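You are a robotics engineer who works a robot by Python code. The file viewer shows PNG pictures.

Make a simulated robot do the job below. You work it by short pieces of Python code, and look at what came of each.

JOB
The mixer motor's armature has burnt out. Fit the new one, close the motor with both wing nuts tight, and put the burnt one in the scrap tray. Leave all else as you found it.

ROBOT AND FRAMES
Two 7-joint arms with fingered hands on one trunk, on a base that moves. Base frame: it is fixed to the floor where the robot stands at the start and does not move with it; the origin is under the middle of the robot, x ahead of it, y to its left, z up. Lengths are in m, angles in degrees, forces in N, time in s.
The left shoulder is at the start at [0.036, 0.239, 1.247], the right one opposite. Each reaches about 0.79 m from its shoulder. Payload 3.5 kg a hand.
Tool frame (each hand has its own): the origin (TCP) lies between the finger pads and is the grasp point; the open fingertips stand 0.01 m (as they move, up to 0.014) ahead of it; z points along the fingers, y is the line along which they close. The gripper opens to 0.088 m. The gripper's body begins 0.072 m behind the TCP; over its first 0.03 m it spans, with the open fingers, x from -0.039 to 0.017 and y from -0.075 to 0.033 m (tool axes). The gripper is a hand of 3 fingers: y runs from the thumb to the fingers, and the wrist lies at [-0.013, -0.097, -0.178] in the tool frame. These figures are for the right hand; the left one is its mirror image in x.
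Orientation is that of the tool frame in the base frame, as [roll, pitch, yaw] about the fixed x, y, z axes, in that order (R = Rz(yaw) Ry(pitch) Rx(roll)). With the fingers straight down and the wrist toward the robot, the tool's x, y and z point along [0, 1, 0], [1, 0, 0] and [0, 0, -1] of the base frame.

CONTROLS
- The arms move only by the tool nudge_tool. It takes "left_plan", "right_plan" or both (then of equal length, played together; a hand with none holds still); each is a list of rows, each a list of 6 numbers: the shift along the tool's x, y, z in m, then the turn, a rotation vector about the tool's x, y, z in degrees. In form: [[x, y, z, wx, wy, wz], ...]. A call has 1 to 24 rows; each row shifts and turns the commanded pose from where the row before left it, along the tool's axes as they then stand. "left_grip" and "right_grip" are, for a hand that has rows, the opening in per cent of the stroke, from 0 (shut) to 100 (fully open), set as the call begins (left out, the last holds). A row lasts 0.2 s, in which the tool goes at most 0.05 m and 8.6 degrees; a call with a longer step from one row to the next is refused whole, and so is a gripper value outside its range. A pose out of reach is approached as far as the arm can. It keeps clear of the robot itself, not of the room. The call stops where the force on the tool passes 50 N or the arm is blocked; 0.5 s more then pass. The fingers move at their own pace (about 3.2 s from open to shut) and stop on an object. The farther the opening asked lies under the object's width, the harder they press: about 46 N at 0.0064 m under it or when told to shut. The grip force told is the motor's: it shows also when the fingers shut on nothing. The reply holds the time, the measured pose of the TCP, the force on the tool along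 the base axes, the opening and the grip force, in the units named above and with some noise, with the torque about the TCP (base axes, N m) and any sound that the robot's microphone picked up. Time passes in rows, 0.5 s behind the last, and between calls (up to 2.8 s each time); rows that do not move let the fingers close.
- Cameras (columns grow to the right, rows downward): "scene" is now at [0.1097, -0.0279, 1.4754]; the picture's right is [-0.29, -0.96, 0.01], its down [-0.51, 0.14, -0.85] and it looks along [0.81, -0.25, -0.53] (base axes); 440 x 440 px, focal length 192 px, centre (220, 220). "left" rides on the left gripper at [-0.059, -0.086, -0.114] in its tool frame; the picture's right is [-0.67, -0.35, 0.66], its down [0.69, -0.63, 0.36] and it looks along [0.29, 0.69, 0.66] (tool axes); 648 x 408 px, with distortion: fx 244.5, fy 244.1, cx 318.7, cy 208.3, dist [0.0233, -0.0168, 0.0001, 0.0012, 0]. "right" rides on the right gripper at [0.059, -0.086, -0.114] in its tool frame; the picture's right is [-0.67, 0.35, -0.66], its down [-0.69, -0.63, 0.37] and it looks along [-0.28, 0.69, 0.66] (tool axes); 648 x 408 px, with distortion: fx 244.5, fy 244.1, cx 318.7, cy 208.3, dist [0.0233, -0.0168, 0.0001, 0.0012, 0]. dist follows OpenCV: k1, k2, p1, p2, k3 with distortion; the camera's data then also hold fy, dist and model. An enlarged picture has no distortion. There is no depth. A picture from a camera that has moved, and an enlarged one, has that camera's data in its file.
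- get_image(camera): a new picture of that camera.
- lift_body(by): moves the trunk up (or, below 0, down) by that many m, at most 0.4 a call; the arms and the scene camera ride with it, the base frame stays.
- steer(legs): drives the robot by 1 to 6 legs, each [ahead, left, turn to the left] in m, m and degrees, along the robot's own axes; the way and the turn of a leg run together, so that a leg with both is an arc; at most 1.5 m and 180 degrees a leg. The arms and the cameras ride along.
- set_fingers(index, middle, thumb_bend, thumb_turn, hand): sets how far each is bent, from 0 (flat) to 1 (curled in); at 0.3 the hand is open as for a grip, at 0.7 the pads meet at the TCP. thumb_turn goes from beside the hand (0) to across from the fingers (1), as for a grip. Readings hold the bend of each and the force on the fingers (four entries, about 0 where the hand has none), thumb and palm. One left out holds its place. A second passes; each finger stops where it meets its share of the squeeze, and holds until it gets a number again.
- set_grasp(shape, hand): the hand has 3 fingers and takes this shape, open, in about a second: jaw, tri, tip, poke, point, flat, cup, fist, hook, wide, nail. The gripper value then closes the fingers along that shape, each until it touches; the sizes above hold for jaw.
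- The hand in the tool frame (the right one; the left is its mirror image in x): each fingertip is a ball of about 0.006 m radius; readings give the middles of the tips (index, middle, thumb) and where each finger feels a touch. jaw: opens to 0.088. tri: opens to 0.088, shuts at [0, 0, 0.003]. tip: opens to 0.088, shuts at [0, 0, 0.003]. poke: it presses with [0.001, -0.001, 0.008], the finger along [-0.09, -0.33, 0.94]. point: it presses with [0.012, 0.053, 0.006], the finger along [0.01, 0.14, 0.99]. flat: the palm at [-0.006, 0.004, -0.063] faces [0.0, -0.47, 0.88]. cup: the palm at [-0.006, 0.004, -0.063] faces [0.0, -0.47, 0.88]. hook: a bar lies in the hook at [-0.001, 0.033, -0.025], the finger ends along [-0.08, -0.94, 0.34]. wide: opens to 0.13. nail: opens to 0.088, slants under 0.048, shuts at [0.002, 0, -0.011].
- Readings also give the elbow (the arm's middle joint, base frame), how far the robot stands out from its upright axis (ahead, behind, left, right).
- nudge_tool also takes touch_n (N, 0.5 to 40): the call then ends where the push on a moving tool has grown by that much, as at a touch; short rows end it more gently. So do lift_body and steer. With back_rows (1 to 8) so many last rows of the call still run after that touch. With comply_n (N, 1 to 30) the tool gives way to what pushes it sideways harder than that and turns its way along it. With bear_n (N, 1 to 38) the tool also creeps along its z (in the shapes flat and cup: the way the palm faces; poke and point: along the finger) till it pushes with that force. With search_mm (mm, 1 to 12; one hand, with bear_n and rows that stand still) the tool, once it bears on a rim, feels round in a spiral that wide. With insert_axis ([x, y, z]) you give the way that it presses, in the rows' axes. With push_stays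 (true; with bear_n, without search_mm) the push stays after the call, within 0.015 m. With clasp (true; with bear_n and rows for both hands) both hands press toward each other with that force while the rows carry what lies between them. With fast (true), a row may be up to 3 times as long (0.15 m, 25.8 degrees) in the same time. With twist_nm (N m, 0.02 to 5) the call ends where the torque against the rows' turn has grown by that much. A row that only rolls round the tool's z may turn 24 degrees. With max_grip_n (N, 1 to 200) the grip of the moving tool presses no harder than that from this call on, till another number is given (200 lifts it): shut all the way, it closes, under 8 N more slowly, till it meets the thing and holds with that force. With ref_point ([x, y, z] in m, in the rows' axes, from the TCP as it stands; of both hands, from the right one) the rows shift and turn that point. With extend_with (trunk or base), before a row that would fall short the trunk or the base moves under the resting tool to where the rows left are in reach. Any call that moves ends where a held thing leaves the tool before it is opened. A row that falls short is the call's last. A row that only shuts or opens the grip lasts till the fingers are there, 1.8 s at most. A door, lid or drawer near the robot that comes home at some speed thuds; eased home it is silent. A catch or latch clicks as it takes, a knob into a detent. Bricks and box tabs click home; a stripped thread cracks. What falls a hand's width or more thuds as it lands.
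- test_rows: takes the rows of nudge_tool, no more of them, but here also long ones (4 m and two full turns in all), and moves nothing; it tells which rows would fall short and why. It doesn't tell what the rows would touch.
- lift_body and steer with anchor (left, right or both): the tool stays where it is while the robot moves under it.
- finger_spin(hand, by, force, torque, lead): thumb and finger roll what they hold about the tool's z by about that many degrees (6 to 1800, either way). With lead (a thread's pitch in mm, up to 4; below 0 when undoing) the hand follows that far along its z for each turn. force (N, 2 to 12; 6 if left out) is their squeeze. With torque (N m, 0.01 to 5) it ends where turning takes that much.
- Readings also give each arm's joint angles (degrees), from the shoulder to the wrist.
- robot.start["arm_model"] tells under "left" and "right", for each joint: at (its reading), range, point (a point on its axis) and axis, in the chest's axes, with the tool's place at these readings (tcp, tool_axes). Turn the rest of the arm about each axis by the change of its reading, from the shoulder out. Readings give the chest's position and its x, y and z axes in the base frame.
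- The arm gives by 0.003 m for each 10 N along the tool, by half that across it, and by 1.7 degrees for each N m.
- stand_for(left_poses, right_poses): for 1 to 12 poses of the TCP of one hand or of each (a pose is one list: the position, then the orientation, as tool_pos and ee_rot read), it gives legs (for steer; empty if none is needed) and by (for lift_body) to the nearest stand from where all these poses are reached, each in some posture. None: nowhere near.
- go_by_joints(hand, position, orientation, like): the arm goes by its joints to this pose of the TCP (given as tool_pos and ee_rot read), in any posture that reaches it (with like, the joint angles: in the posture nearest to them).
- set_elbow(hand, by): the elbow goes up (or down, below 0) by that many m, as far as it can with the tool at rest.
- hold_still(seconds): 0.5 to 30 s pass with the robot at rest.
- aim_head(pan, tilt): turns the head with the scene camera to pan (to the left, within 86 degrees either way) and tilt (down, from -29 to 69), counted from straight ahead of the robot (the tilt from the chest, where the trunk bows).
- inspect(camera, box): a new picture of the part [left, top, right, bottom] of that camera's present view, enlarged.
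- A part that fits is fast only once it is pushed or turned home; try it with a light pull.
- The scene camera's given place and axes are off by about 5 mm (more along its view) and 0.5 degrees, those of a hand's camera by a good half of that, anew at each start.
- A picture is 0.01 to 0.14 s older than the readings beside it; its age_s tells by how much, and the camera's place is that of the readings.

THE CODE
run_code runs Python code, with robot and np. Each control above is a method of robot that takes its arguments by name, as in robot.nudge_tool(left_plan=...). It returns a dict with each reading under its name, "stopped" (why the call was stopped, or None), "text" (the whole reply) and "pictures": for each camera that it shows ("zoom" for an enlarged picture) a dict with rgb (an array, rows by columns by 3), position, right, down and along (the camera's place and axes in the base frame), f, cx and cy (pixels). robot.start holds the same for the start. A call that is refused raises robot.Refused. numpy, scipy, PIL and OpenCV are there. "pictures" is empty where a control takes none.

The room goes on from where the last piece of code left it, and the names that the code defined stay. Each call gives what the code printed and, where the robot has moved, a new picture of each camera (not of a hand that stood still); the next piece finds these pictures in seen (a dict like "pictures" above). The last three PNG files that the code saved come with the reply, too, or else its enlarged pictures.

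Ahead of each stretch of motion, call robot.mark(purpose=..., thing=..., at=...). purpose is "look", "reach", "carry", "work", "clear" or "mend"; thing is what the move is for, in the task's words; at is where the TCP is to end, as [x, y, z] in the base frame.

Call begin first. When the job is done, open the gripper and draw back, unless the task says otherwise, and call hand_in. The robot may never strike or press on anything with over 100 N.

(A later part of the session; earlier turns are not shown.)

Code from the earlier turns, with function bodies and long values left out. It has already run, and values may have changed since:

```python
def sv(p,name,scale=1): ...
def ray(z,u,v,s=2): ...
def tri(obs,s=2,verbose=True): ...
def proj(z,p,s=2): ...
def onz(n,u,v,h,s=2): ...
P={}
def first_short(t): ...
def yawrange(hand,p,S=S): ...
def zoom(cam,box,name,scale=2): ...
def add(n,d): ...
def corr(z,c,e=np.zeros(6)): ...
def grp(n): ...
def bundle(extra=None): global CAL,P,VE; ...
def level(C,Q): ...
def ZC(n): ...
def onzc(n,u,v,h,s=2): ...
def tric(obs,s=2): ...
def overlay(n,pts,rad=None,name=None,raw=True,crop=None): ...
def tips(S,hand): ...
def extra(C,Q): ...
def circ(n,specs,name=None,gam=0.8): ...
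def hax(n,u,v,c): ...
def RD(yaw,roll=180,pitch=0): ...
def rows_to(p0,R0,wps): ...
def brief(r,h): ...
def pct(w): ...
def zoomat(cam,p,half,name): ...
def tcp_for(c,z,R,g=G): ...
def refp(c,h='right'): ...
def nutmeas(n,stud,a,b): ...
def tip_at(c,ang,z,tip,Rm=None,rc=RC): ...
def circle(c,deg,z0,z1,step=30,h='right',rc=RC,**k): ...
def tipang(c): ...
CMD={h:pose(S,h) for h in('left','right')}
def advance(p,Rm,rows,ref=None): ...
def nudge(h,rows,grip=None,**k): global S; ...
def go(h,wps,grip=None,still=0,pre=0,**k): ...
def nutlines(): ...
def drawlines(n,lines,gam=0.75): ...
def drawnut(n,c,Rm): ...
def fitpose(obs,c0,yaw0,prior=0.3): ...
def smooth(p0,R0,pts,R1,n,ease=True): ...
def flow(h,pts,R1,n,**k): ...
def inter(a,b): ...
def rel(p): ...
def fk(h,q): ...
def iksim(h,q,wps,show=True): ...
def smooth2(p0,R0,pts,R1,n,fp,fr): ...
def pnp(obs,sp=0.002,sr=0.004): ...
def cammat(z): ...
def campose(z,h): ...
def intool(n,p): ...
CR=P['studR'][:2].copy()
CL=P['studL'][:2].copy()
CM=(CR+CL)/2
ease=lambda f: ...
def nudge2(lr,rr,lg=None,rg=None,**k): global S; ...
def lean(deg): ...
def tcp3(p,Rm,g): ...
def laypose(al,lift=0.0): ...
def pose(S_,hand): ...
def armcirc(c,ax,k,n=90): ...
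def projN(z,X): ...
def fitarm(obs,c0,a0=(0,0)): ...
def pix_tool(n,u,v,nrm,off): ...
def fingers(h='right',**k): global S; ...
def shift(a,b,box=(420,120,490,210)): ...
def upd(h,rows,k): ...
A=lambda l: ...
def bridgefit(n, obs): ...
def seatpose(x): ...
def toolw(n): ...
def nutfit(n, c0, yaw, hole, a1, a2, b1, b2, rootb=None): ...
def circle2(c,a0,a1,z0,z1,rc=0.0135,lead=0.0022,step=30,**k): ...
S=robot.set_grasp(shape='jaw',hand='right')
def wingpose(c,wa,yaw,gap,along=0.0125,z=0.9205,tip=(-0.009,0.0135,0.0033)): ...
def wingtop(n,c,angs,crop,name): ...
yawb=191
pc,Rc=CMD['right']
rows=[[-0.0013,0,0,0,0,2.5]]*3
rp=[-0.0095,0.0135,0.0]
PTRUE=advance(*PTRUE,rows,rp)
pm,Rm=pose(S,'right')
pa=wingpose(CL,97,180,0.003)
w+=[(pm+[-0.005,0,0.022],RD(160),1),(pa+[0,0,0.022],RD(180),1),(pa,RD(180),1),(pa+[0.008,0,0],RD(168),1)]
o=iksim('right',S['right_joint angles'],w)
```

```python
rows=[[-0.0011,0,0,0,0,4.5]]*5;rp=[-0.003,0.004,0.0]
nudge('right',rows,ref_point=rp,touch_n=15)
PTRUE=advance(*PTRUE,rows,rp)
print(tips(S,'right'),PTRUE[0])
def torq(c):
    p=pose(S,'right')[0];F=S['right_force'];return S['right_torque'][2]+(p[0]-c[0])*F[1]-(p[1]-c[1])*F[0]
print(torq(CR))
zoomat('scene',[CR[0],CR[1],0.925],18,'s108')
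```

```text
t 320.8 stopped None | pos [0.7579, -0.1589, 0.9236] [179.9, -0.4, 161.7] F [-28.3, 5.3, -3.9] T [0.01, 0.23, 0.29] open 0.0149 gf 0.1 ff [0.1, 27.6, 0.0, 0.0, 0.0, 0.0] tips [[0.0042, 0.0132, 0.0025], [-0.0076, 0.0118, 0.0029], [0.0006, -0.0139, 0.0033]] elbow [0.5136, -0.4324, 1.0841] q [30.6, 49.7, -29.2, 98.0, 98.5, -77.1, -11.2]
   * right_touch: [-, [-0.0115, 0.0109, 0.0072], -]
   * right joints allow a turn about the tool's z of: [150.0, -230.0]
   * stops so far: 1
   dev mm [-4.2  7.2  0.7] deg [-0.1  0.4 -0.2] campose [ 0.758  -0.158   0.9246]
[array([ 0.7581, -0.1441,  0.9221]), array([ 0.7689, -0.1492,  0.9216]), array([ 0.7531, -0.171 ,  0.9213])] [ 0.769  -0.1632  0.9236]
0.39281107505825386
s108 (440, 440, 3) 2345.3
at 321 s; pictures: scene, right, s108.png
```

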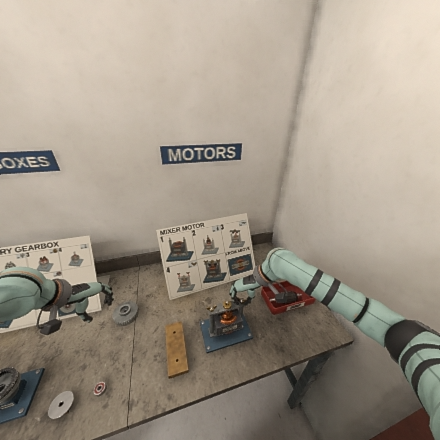

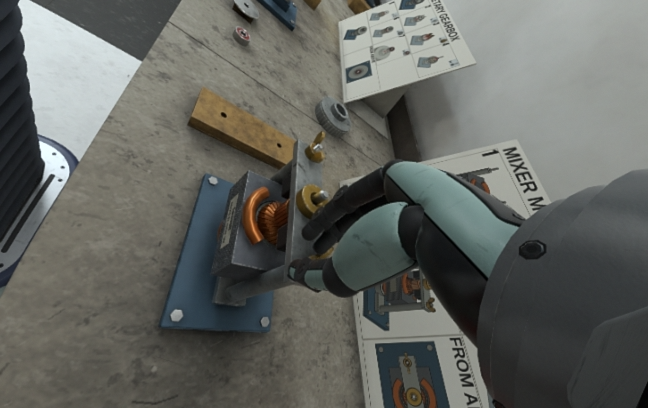

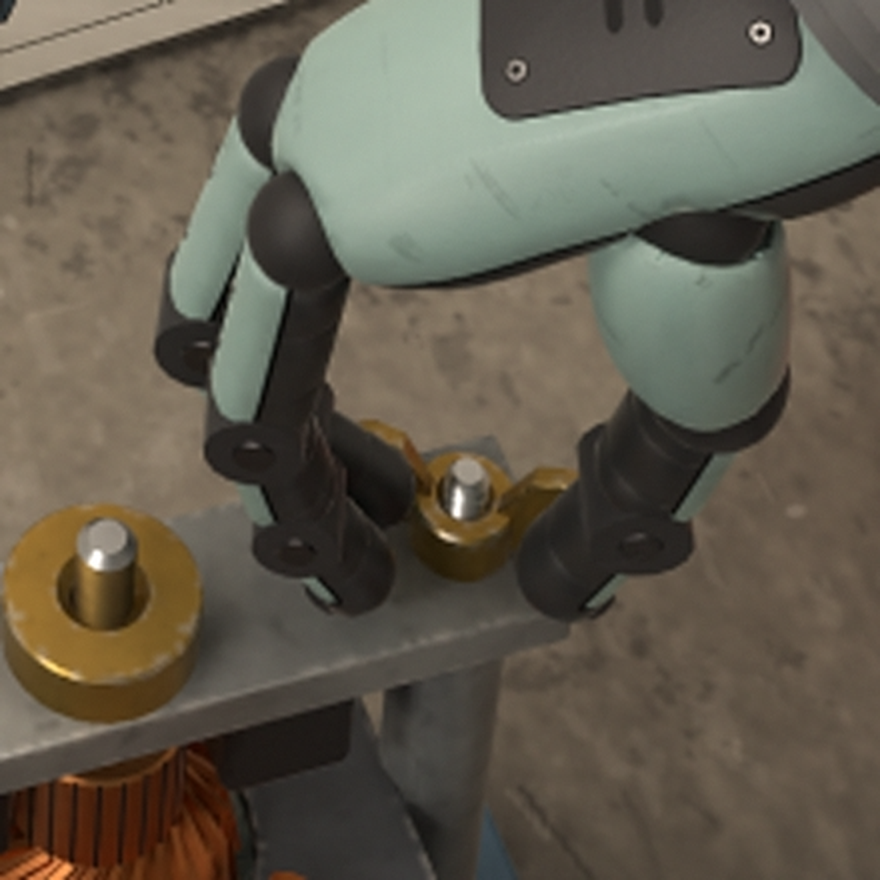

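```python
CMD['right']=PTRUE;p,Ry=PTRUE
yaw=180;pa=wingpose(CL,96.5,yaw,0.0035,along=0.0125)
robot.mark(purpose='reach',thing='left wing nut',at=[float(v) for v in pa])
p1=p+Ry@np.array([0.0145,0,0])
w=[(p1,Ry,3)]+smooth(p1,Ry,[p1+[0,0,0.028],(p1+pa)/2+[-0.003,0,0.028],pa+[0,0,0.025],pa],RD(yaw),11)
o=iksim('right',S['right_joint angles'],w);print([x[0].round(3) for x in w])
go('right',w)
print(tips(S,'right'))
zoomat('scene',[CM[0],CM[1],0.92],26,'s109');zoomat('left',[CL[0],CL[1],0.925],40,'l109')
```

```text
elbow rel y min -0.44 last [ 0.5486 -0.3684  1.0732] q [ 40.  39. -38.  94. 101. -83. -17.]
[array([ 0.755, -0.159,  0.924]), array([ 0.755, -0.158,  0.931]), array([ 0.754, -0.155,  0.941]), array([ 0.752, -0.147,  0.949]), array([ 0.748, -0.134,  0.952]), array([ 0.743, -0.119,  0.952]), array([ 0.74 , -0.105,  0.951]), array([ 0.737, -0.09 ,  0.95 ]), array([ 0.734, -0.077,  0.948]), array([ 0.732, -0.067,  0.941]), array([ 0.732, -0.064,  0.931]), array([ 0.732, -0.063,  0.924])]
t 323.9 stopped None | pos [0.7314, -0.0625, 0.9248] [179.8, 0.1, -179.9] F [-0.2, -0.8, -0.2] T [0.02, 0.01, -0.01] open 0.0157 gf 0.1 ff [0.0, 0.0, 0.0, 0.0, 0.0, 0.0] tips [[0.0042, 0.0132, 0.0025], [-0.0085, 0.0134, 0.0033], [0.0006, -0.0139, 0.0033]] elbow [0.5496, -0.373, 1.0683] q [38.7, 39.4, -37.0, 97.4, 100.0, -83.9, -14.7]
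   * right joints allow a turn about the tool's z of: [140.0, -220.0]
   * stops so far: 1
   dev mm [-0.7  1.   0.7] deg [-0.1 -0.2  0.1] campose [ 0.7309 -0.062   0.9245]
[array([ 0.7267, -0.0488,  0.922 ]), array([ 0.7394, -0.0486,  0.9212]), array([ 0.7303, -0.0759,  0.9212])]
s109 (440, 440, 3) 1623.7
l109 (411, 648, 3) 1982.3
at 324 s; pictures: scene, right, left, s109.png, l109.png
```

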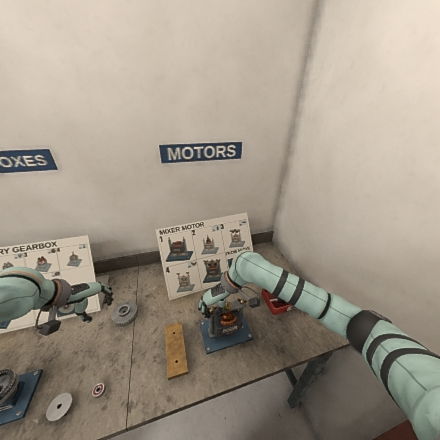

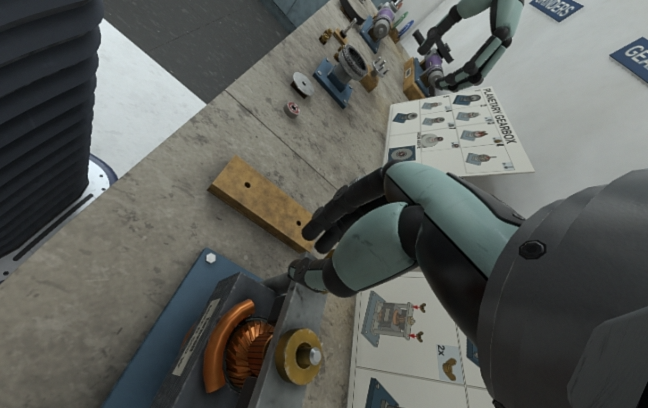

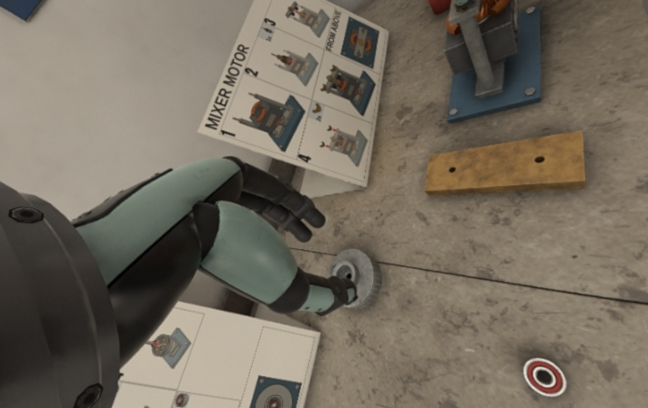

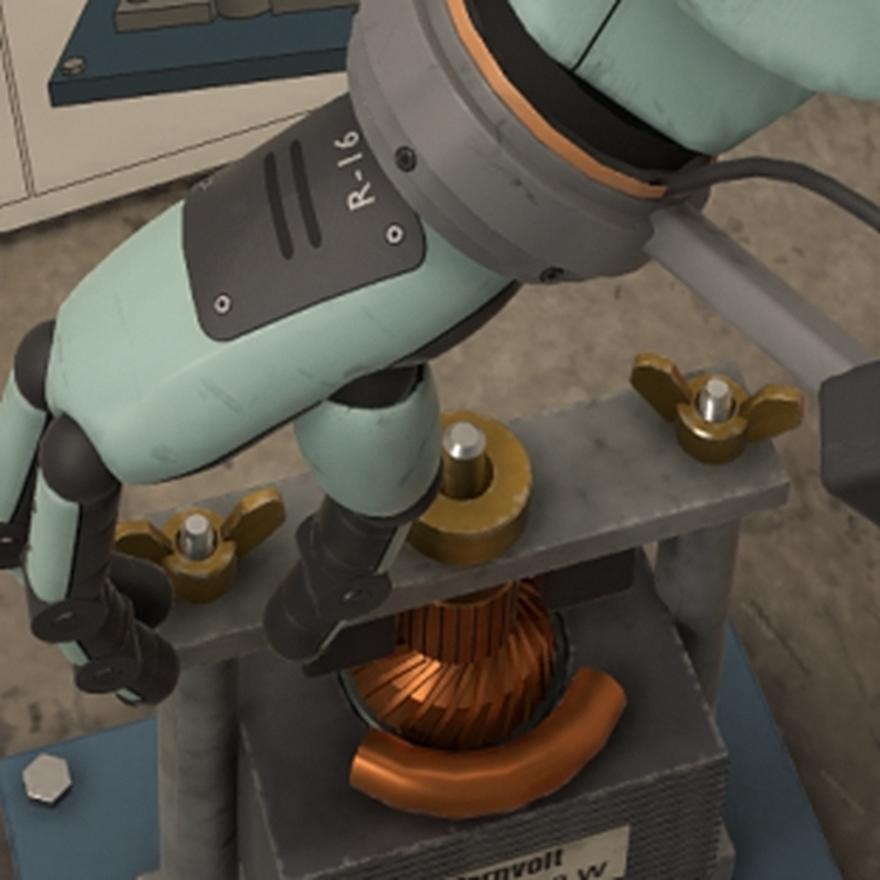

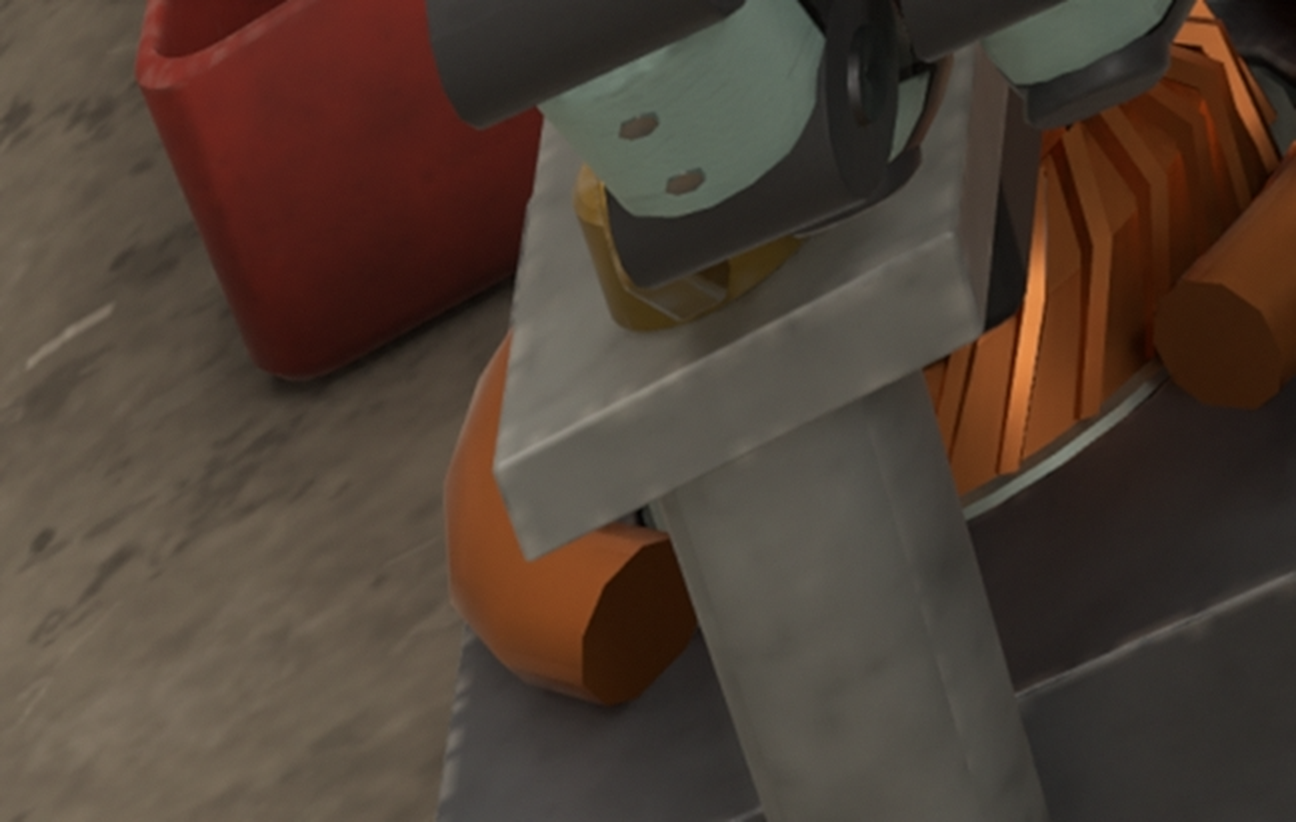

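```python
pe=np.array([CL[0]+0.0003,CL[1]-0.0002,0.9236]);Re=RD(176)
robot.mark(purpose='work',thing='left wing nut',at=[float(v) for v in wingpose(CL,83,176,0.0)])
p,Rm=CMD['right']
go('right',[(np.array([0.7365,-0.0618,0.9236]),RD(180),2),(pe,Re,9)],touch_n=34)
print(torq(CL),tips(S,'right'))
zoomat('scene',[CL[0],CL[1],0.925],18,'s110')
```

```text
t 326.6 stopped None | pos [0.7419, -0.06, 0.9252] [-180.0, -0.9, 176.7] F [-30.3, 0.4, 0.7] T [0.01, 0.24, 0.32] open 0.0149 gf 0.0 ff [0.0, 30.3, 0.0, 0.1, 0.1, 0.0] tips [[0.0042, 0.0132, 0.0025], [-0.0082, 0.0129, 0.0027], [0.0006, -0.0139, 0.0033]] elbow [0.5583, -0.3653, 1.0737] q [40.4, 38.1, -37.2, 93.2, 99.6, -83.1, -13.8]
   * right_touch: [-, [-0.0123, 0.0108, 0.0082], -]
   * right joints allow a turn about the tool's z of: [140.0, -220.0]
   * stops so far: 1
   dev mm [-12.3   1.7   0.1] deg [ 0.   0.7 -0.7] campose [ 0.7409 -0.0592  0.9237]
0.3611495406131914 [array([ 0.7374, -0.0457,  0.9213]), array([ 0.7498, -0.0468,  0.9209]), array([ 0.7395, -0.073 ,  0.9204])]
s110 (440, 440, 3) 2345.3
at 327 s; pictures: scene, right, left, s110.png
```

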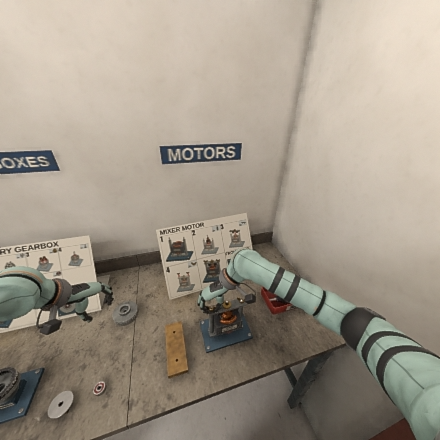

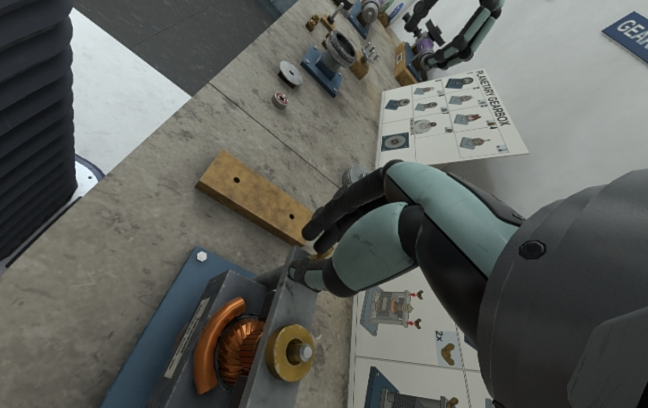

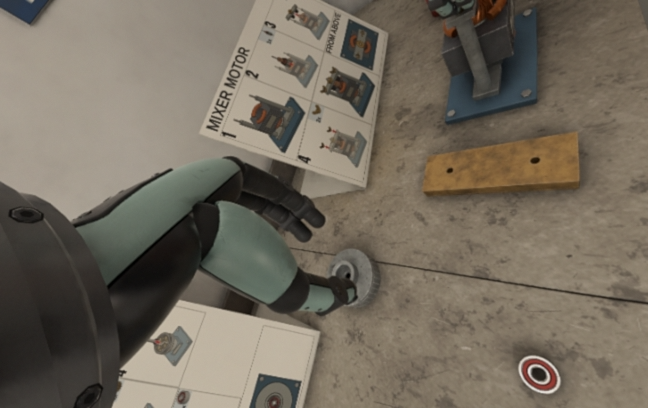

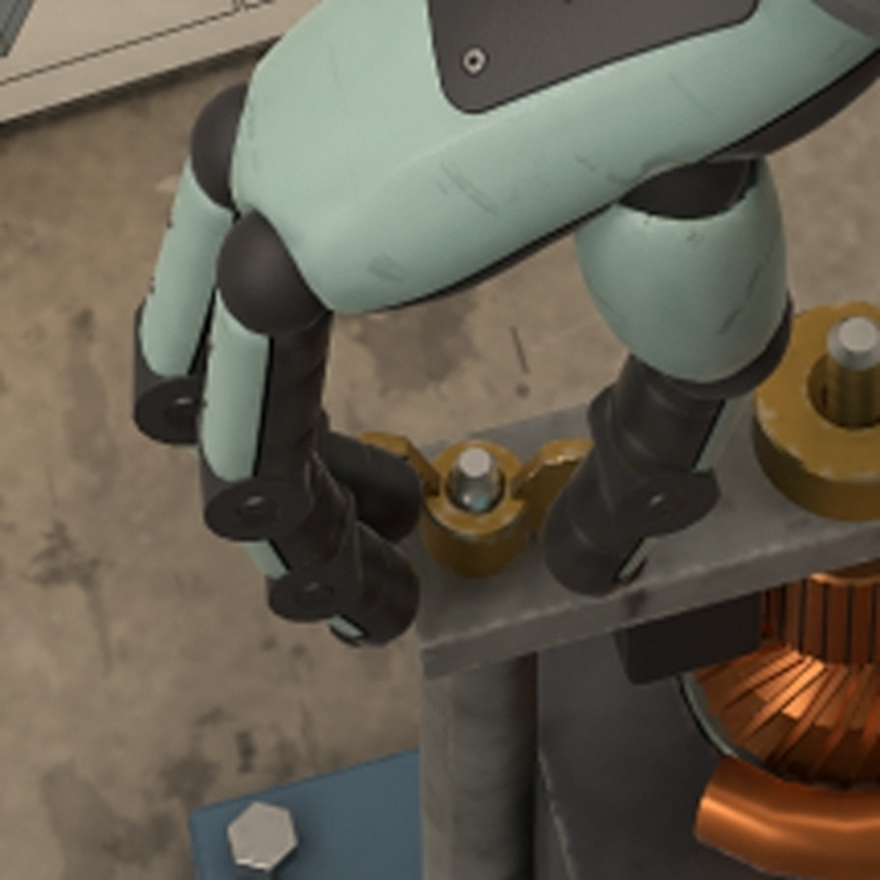

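```python
CMD['right']=(pe,Re)
p1=pe+Re@np.array([0.017,0,0]);pf=np.array([0.675,0.01,1.04]);Rf=RD(170)
w=[(p1,Re,3)]+smooth(p1,Re,[p1+[-0.03,0.005,0.03],pf],Rf,10)
o=iksim('right',S['right_joint angles'],w);print([rel(e).round(3) for _,e in o][::2])
assert min(rel(e)[1] for _,e in o)>-0.425
robot.mark(purpose='clear',thing='mixer motor',at=[float(v) for v in pf])
go('right',w[:1])
CMD['right']=(p1,Re)
go('right',w[1:],grip=pct(0.06))
zoomat('scene',[CM[0],CM[1],0.88],36,'s111');zoomat('right',[CM[0],CM[1],0.90],70,'r111');zoom('scene',[250,265,335,330],'s112')
```

```text
elbow rel y min -0.39 last [ 0.5915 -0.3458  1.1193] q [ 52.  39. -42. 114.  96. -90.  25.]
[array([ 0.223, -0.382]), array([ 0.222, -0.389]), array([ 0.229, -0.39 ]), array([ 0.243, -0.385]), array([ 0.258, -0.376]), array([ 0.269, -0.368])]
t 327.7 stopped None | pos [0.7359, -0.0606, 0.9237] [-179.9, -0.3, 176.0] F [-3.3, -0.6, -0.4] T [-0.02, 0.01, 0.02] open 0.0154 gf 0.1 ff [0.0, 3.0, 0.0, 0.0, 0.0, 0.0] tips [[0.0042, 0.0132, 0.0025], [-0.013, 0.0155, 0.0035], [0.0006, -0.0139, 0.0033]] elbow [0.5512, -0.3747, 1.068] q [39.0, 39.2, -37.3, 97.1, 97.6, -82.2, -11.3]
   * right_touch: [-, [-0.0169, 0.016, 0.0017], -]
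   * right joints allow a turn about the tool's z of: [130.0, -230.0]
   * stops so far: 1
   dev mm [-0.9 -1.   0.2] deg [ 0.1  0.2 -0.3] campose [ 0.7354 -0.0607  0.9238]
t 330.1 stopped None | pos [0.675, 0.0096, 1.0396] [179.9, -0.1, 169.9] F [1.2, -0.3, 0.3] T [-0.02, -0.01, -0.01] open 0.0607 gf 0.1 ff [0.0, 0.0, 0.0, 0.1, 0.1, 0.1] tips [[0.0049, 0.0358, 0.0028], [-0.0094, 0.0354, 0.0031], [-0.0002, -0.0376, 0.0033]] elbow [0.5972, -0.3539, 1.1167] q [52.7, 39.7, -42.1, 116.6, 95.8, -89.9, 27.2]
   * right joints allow a turn about the tool's z of: [90.0, -100.0]
   * stops so far: 1
   dev mm [ 1.5 -0.5  0.7] deg [0.  0.1 0.1] campose [0.6765 0.0095 1.0407]
s111 (440, 440, 3) 1172.7
r111 (411, 648, 3) 1136.2
s112 (440, 440, 3) 993.3
at 330 s; pictures: scene, right, left, s111.png, r111.png, s112.png
```

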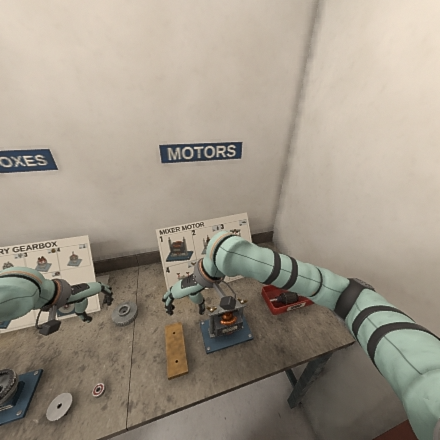

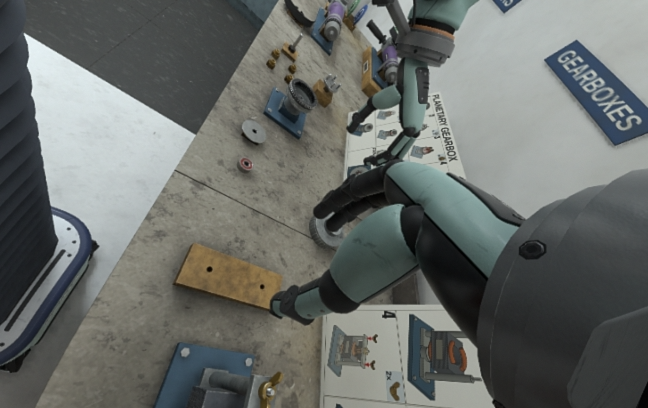

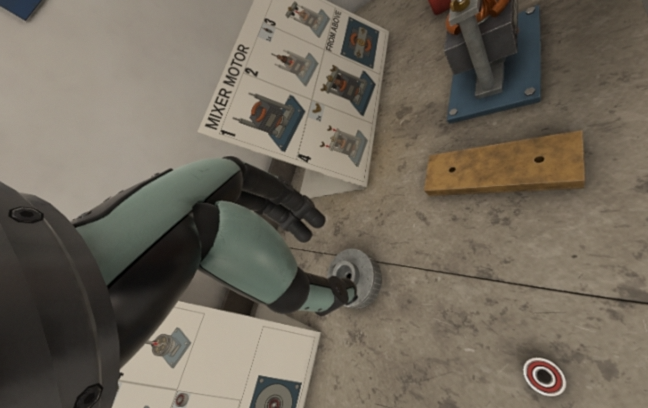

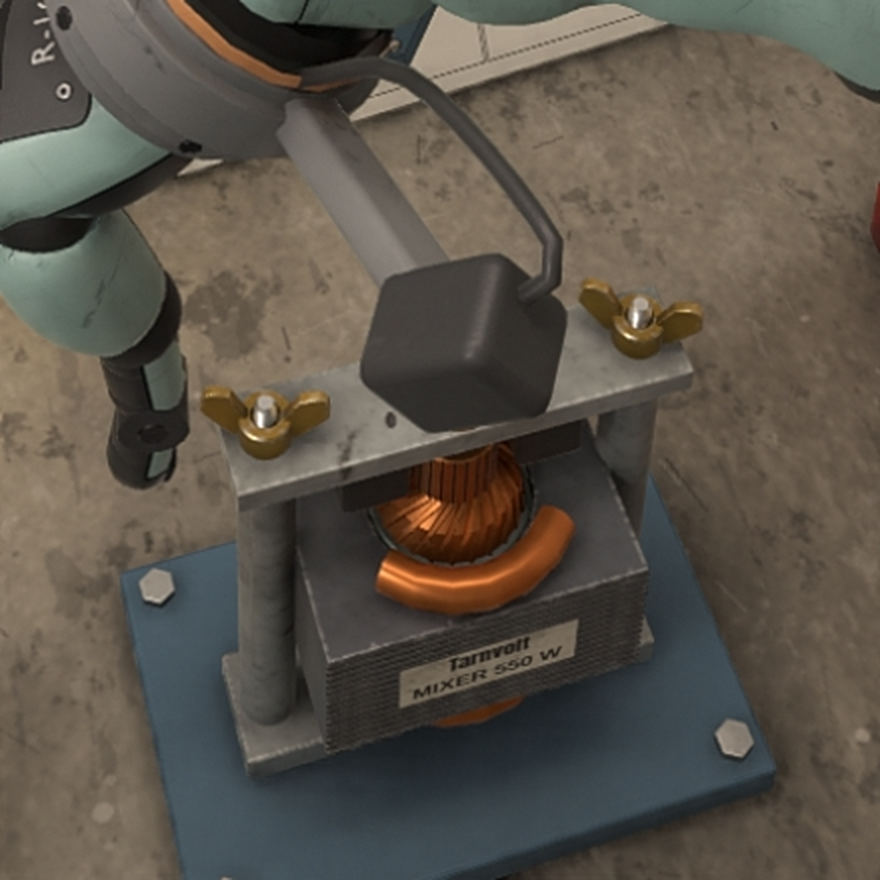

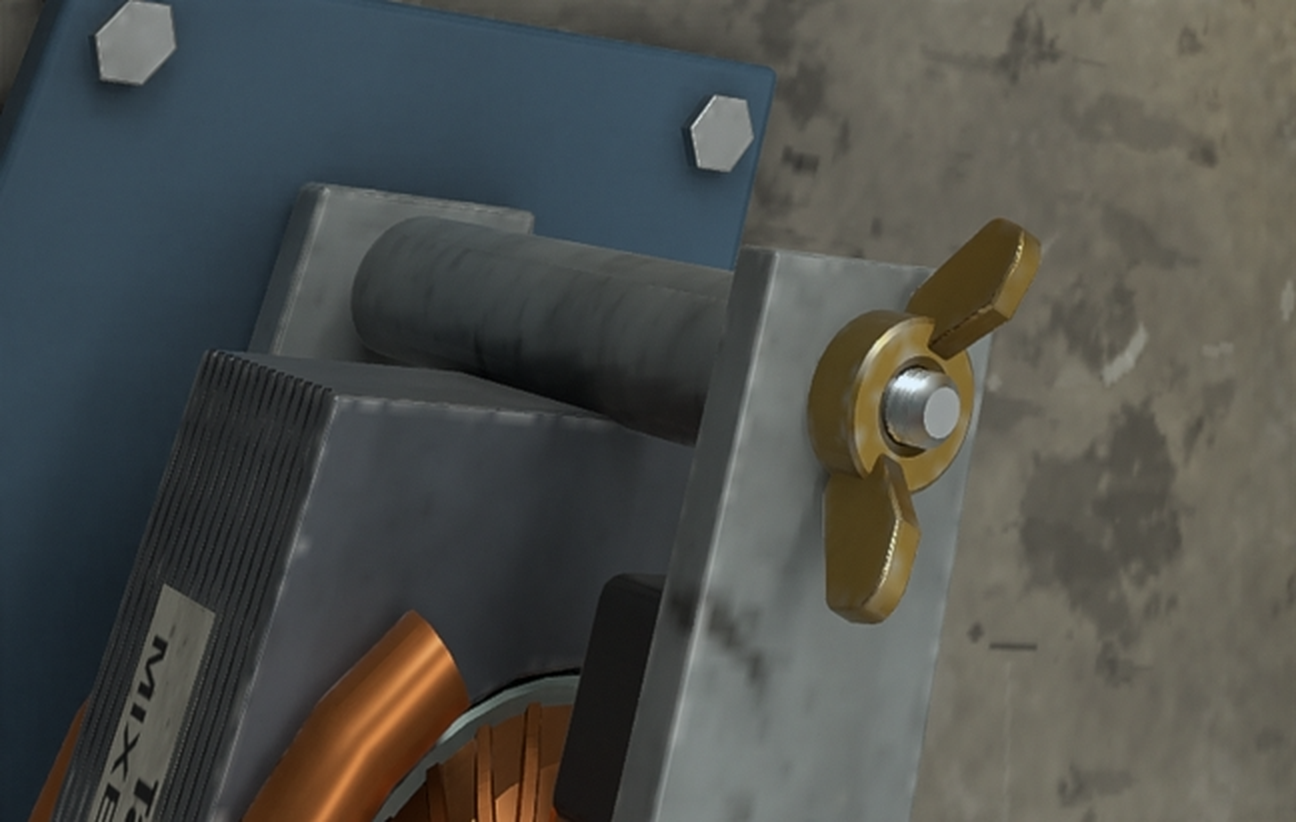

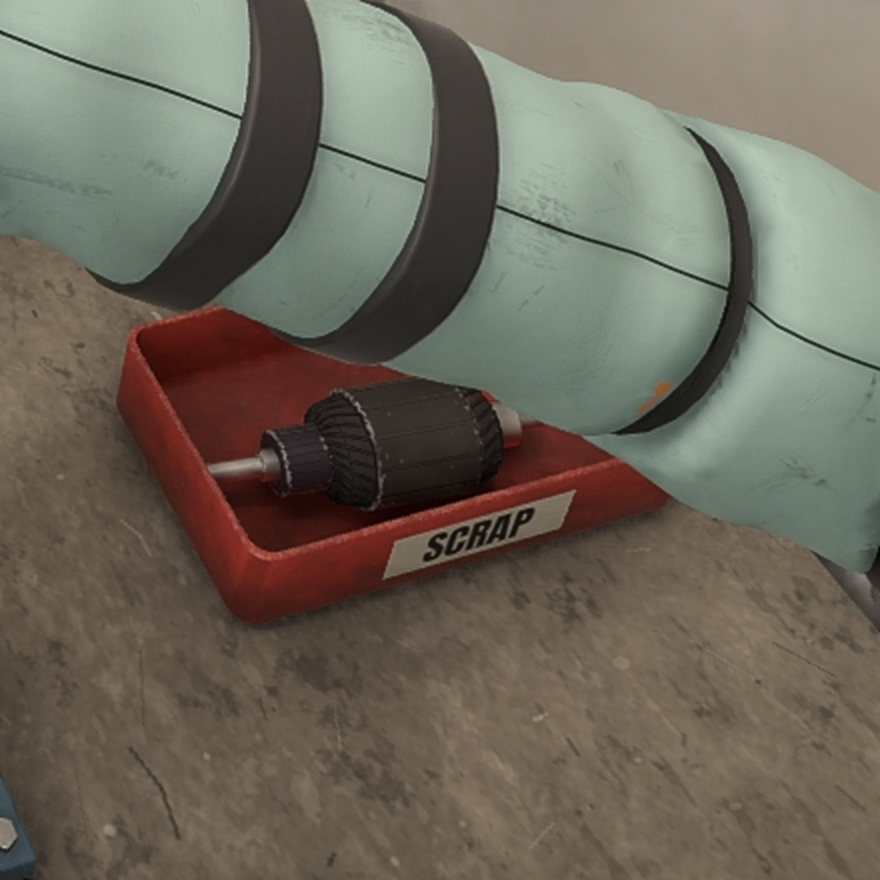

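```python
zoom('scene',[0,200,360,440],'s113')
overlay('s113',[P[k] for k in('blkFR','blkBR','blkFL','blkHole','boltFL','boltFR','boardBR')],raw=False,name='o_s113.png')
sv(robot.start['pictures']['scene'],'start.png',2)
```

```text
s113 (440, 440, 3) 234.5
at 330 s; pictures: s113.png, o_s113.png, start.png
```

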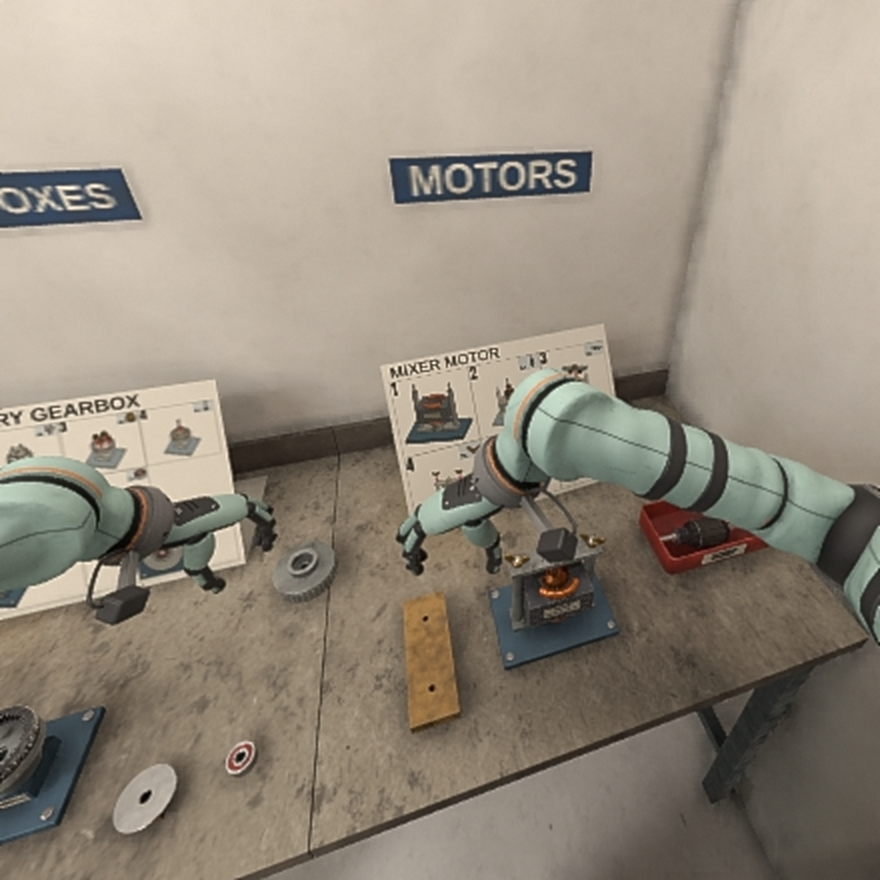

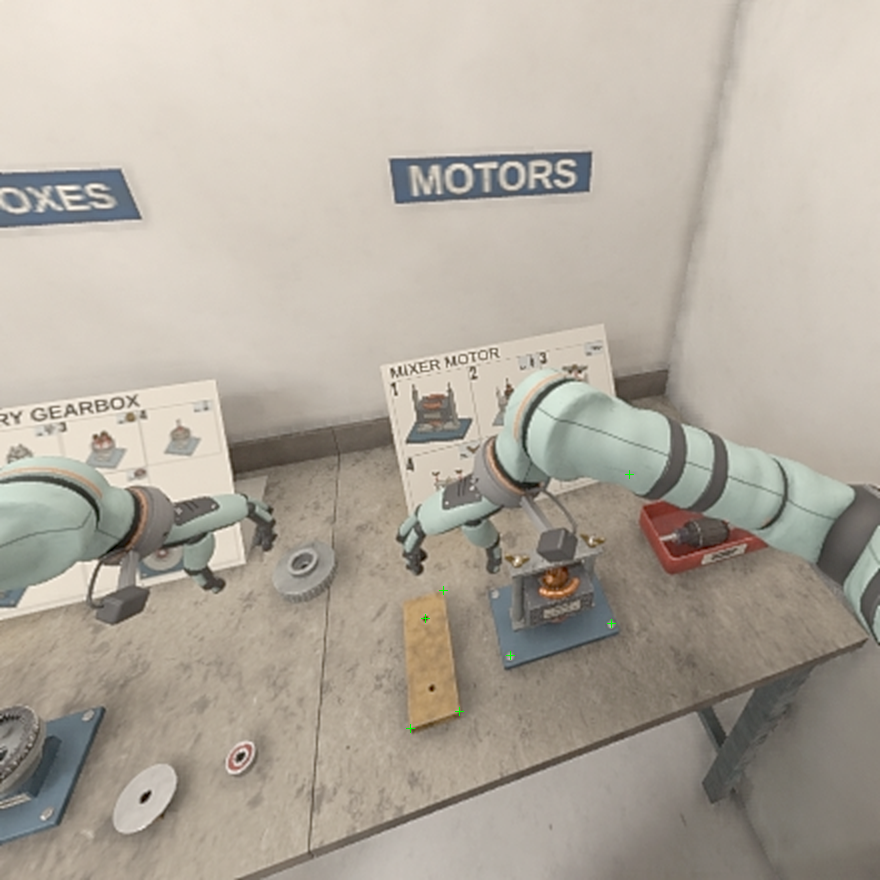

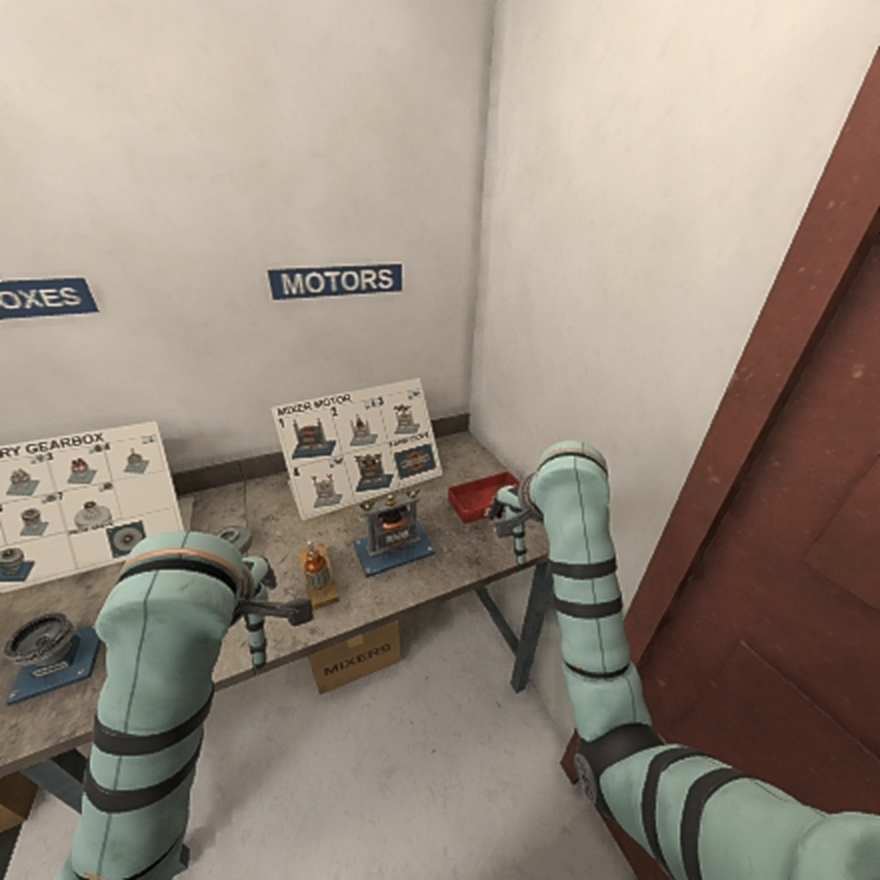

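Request:
hand_in()

```text
Handed in.
```

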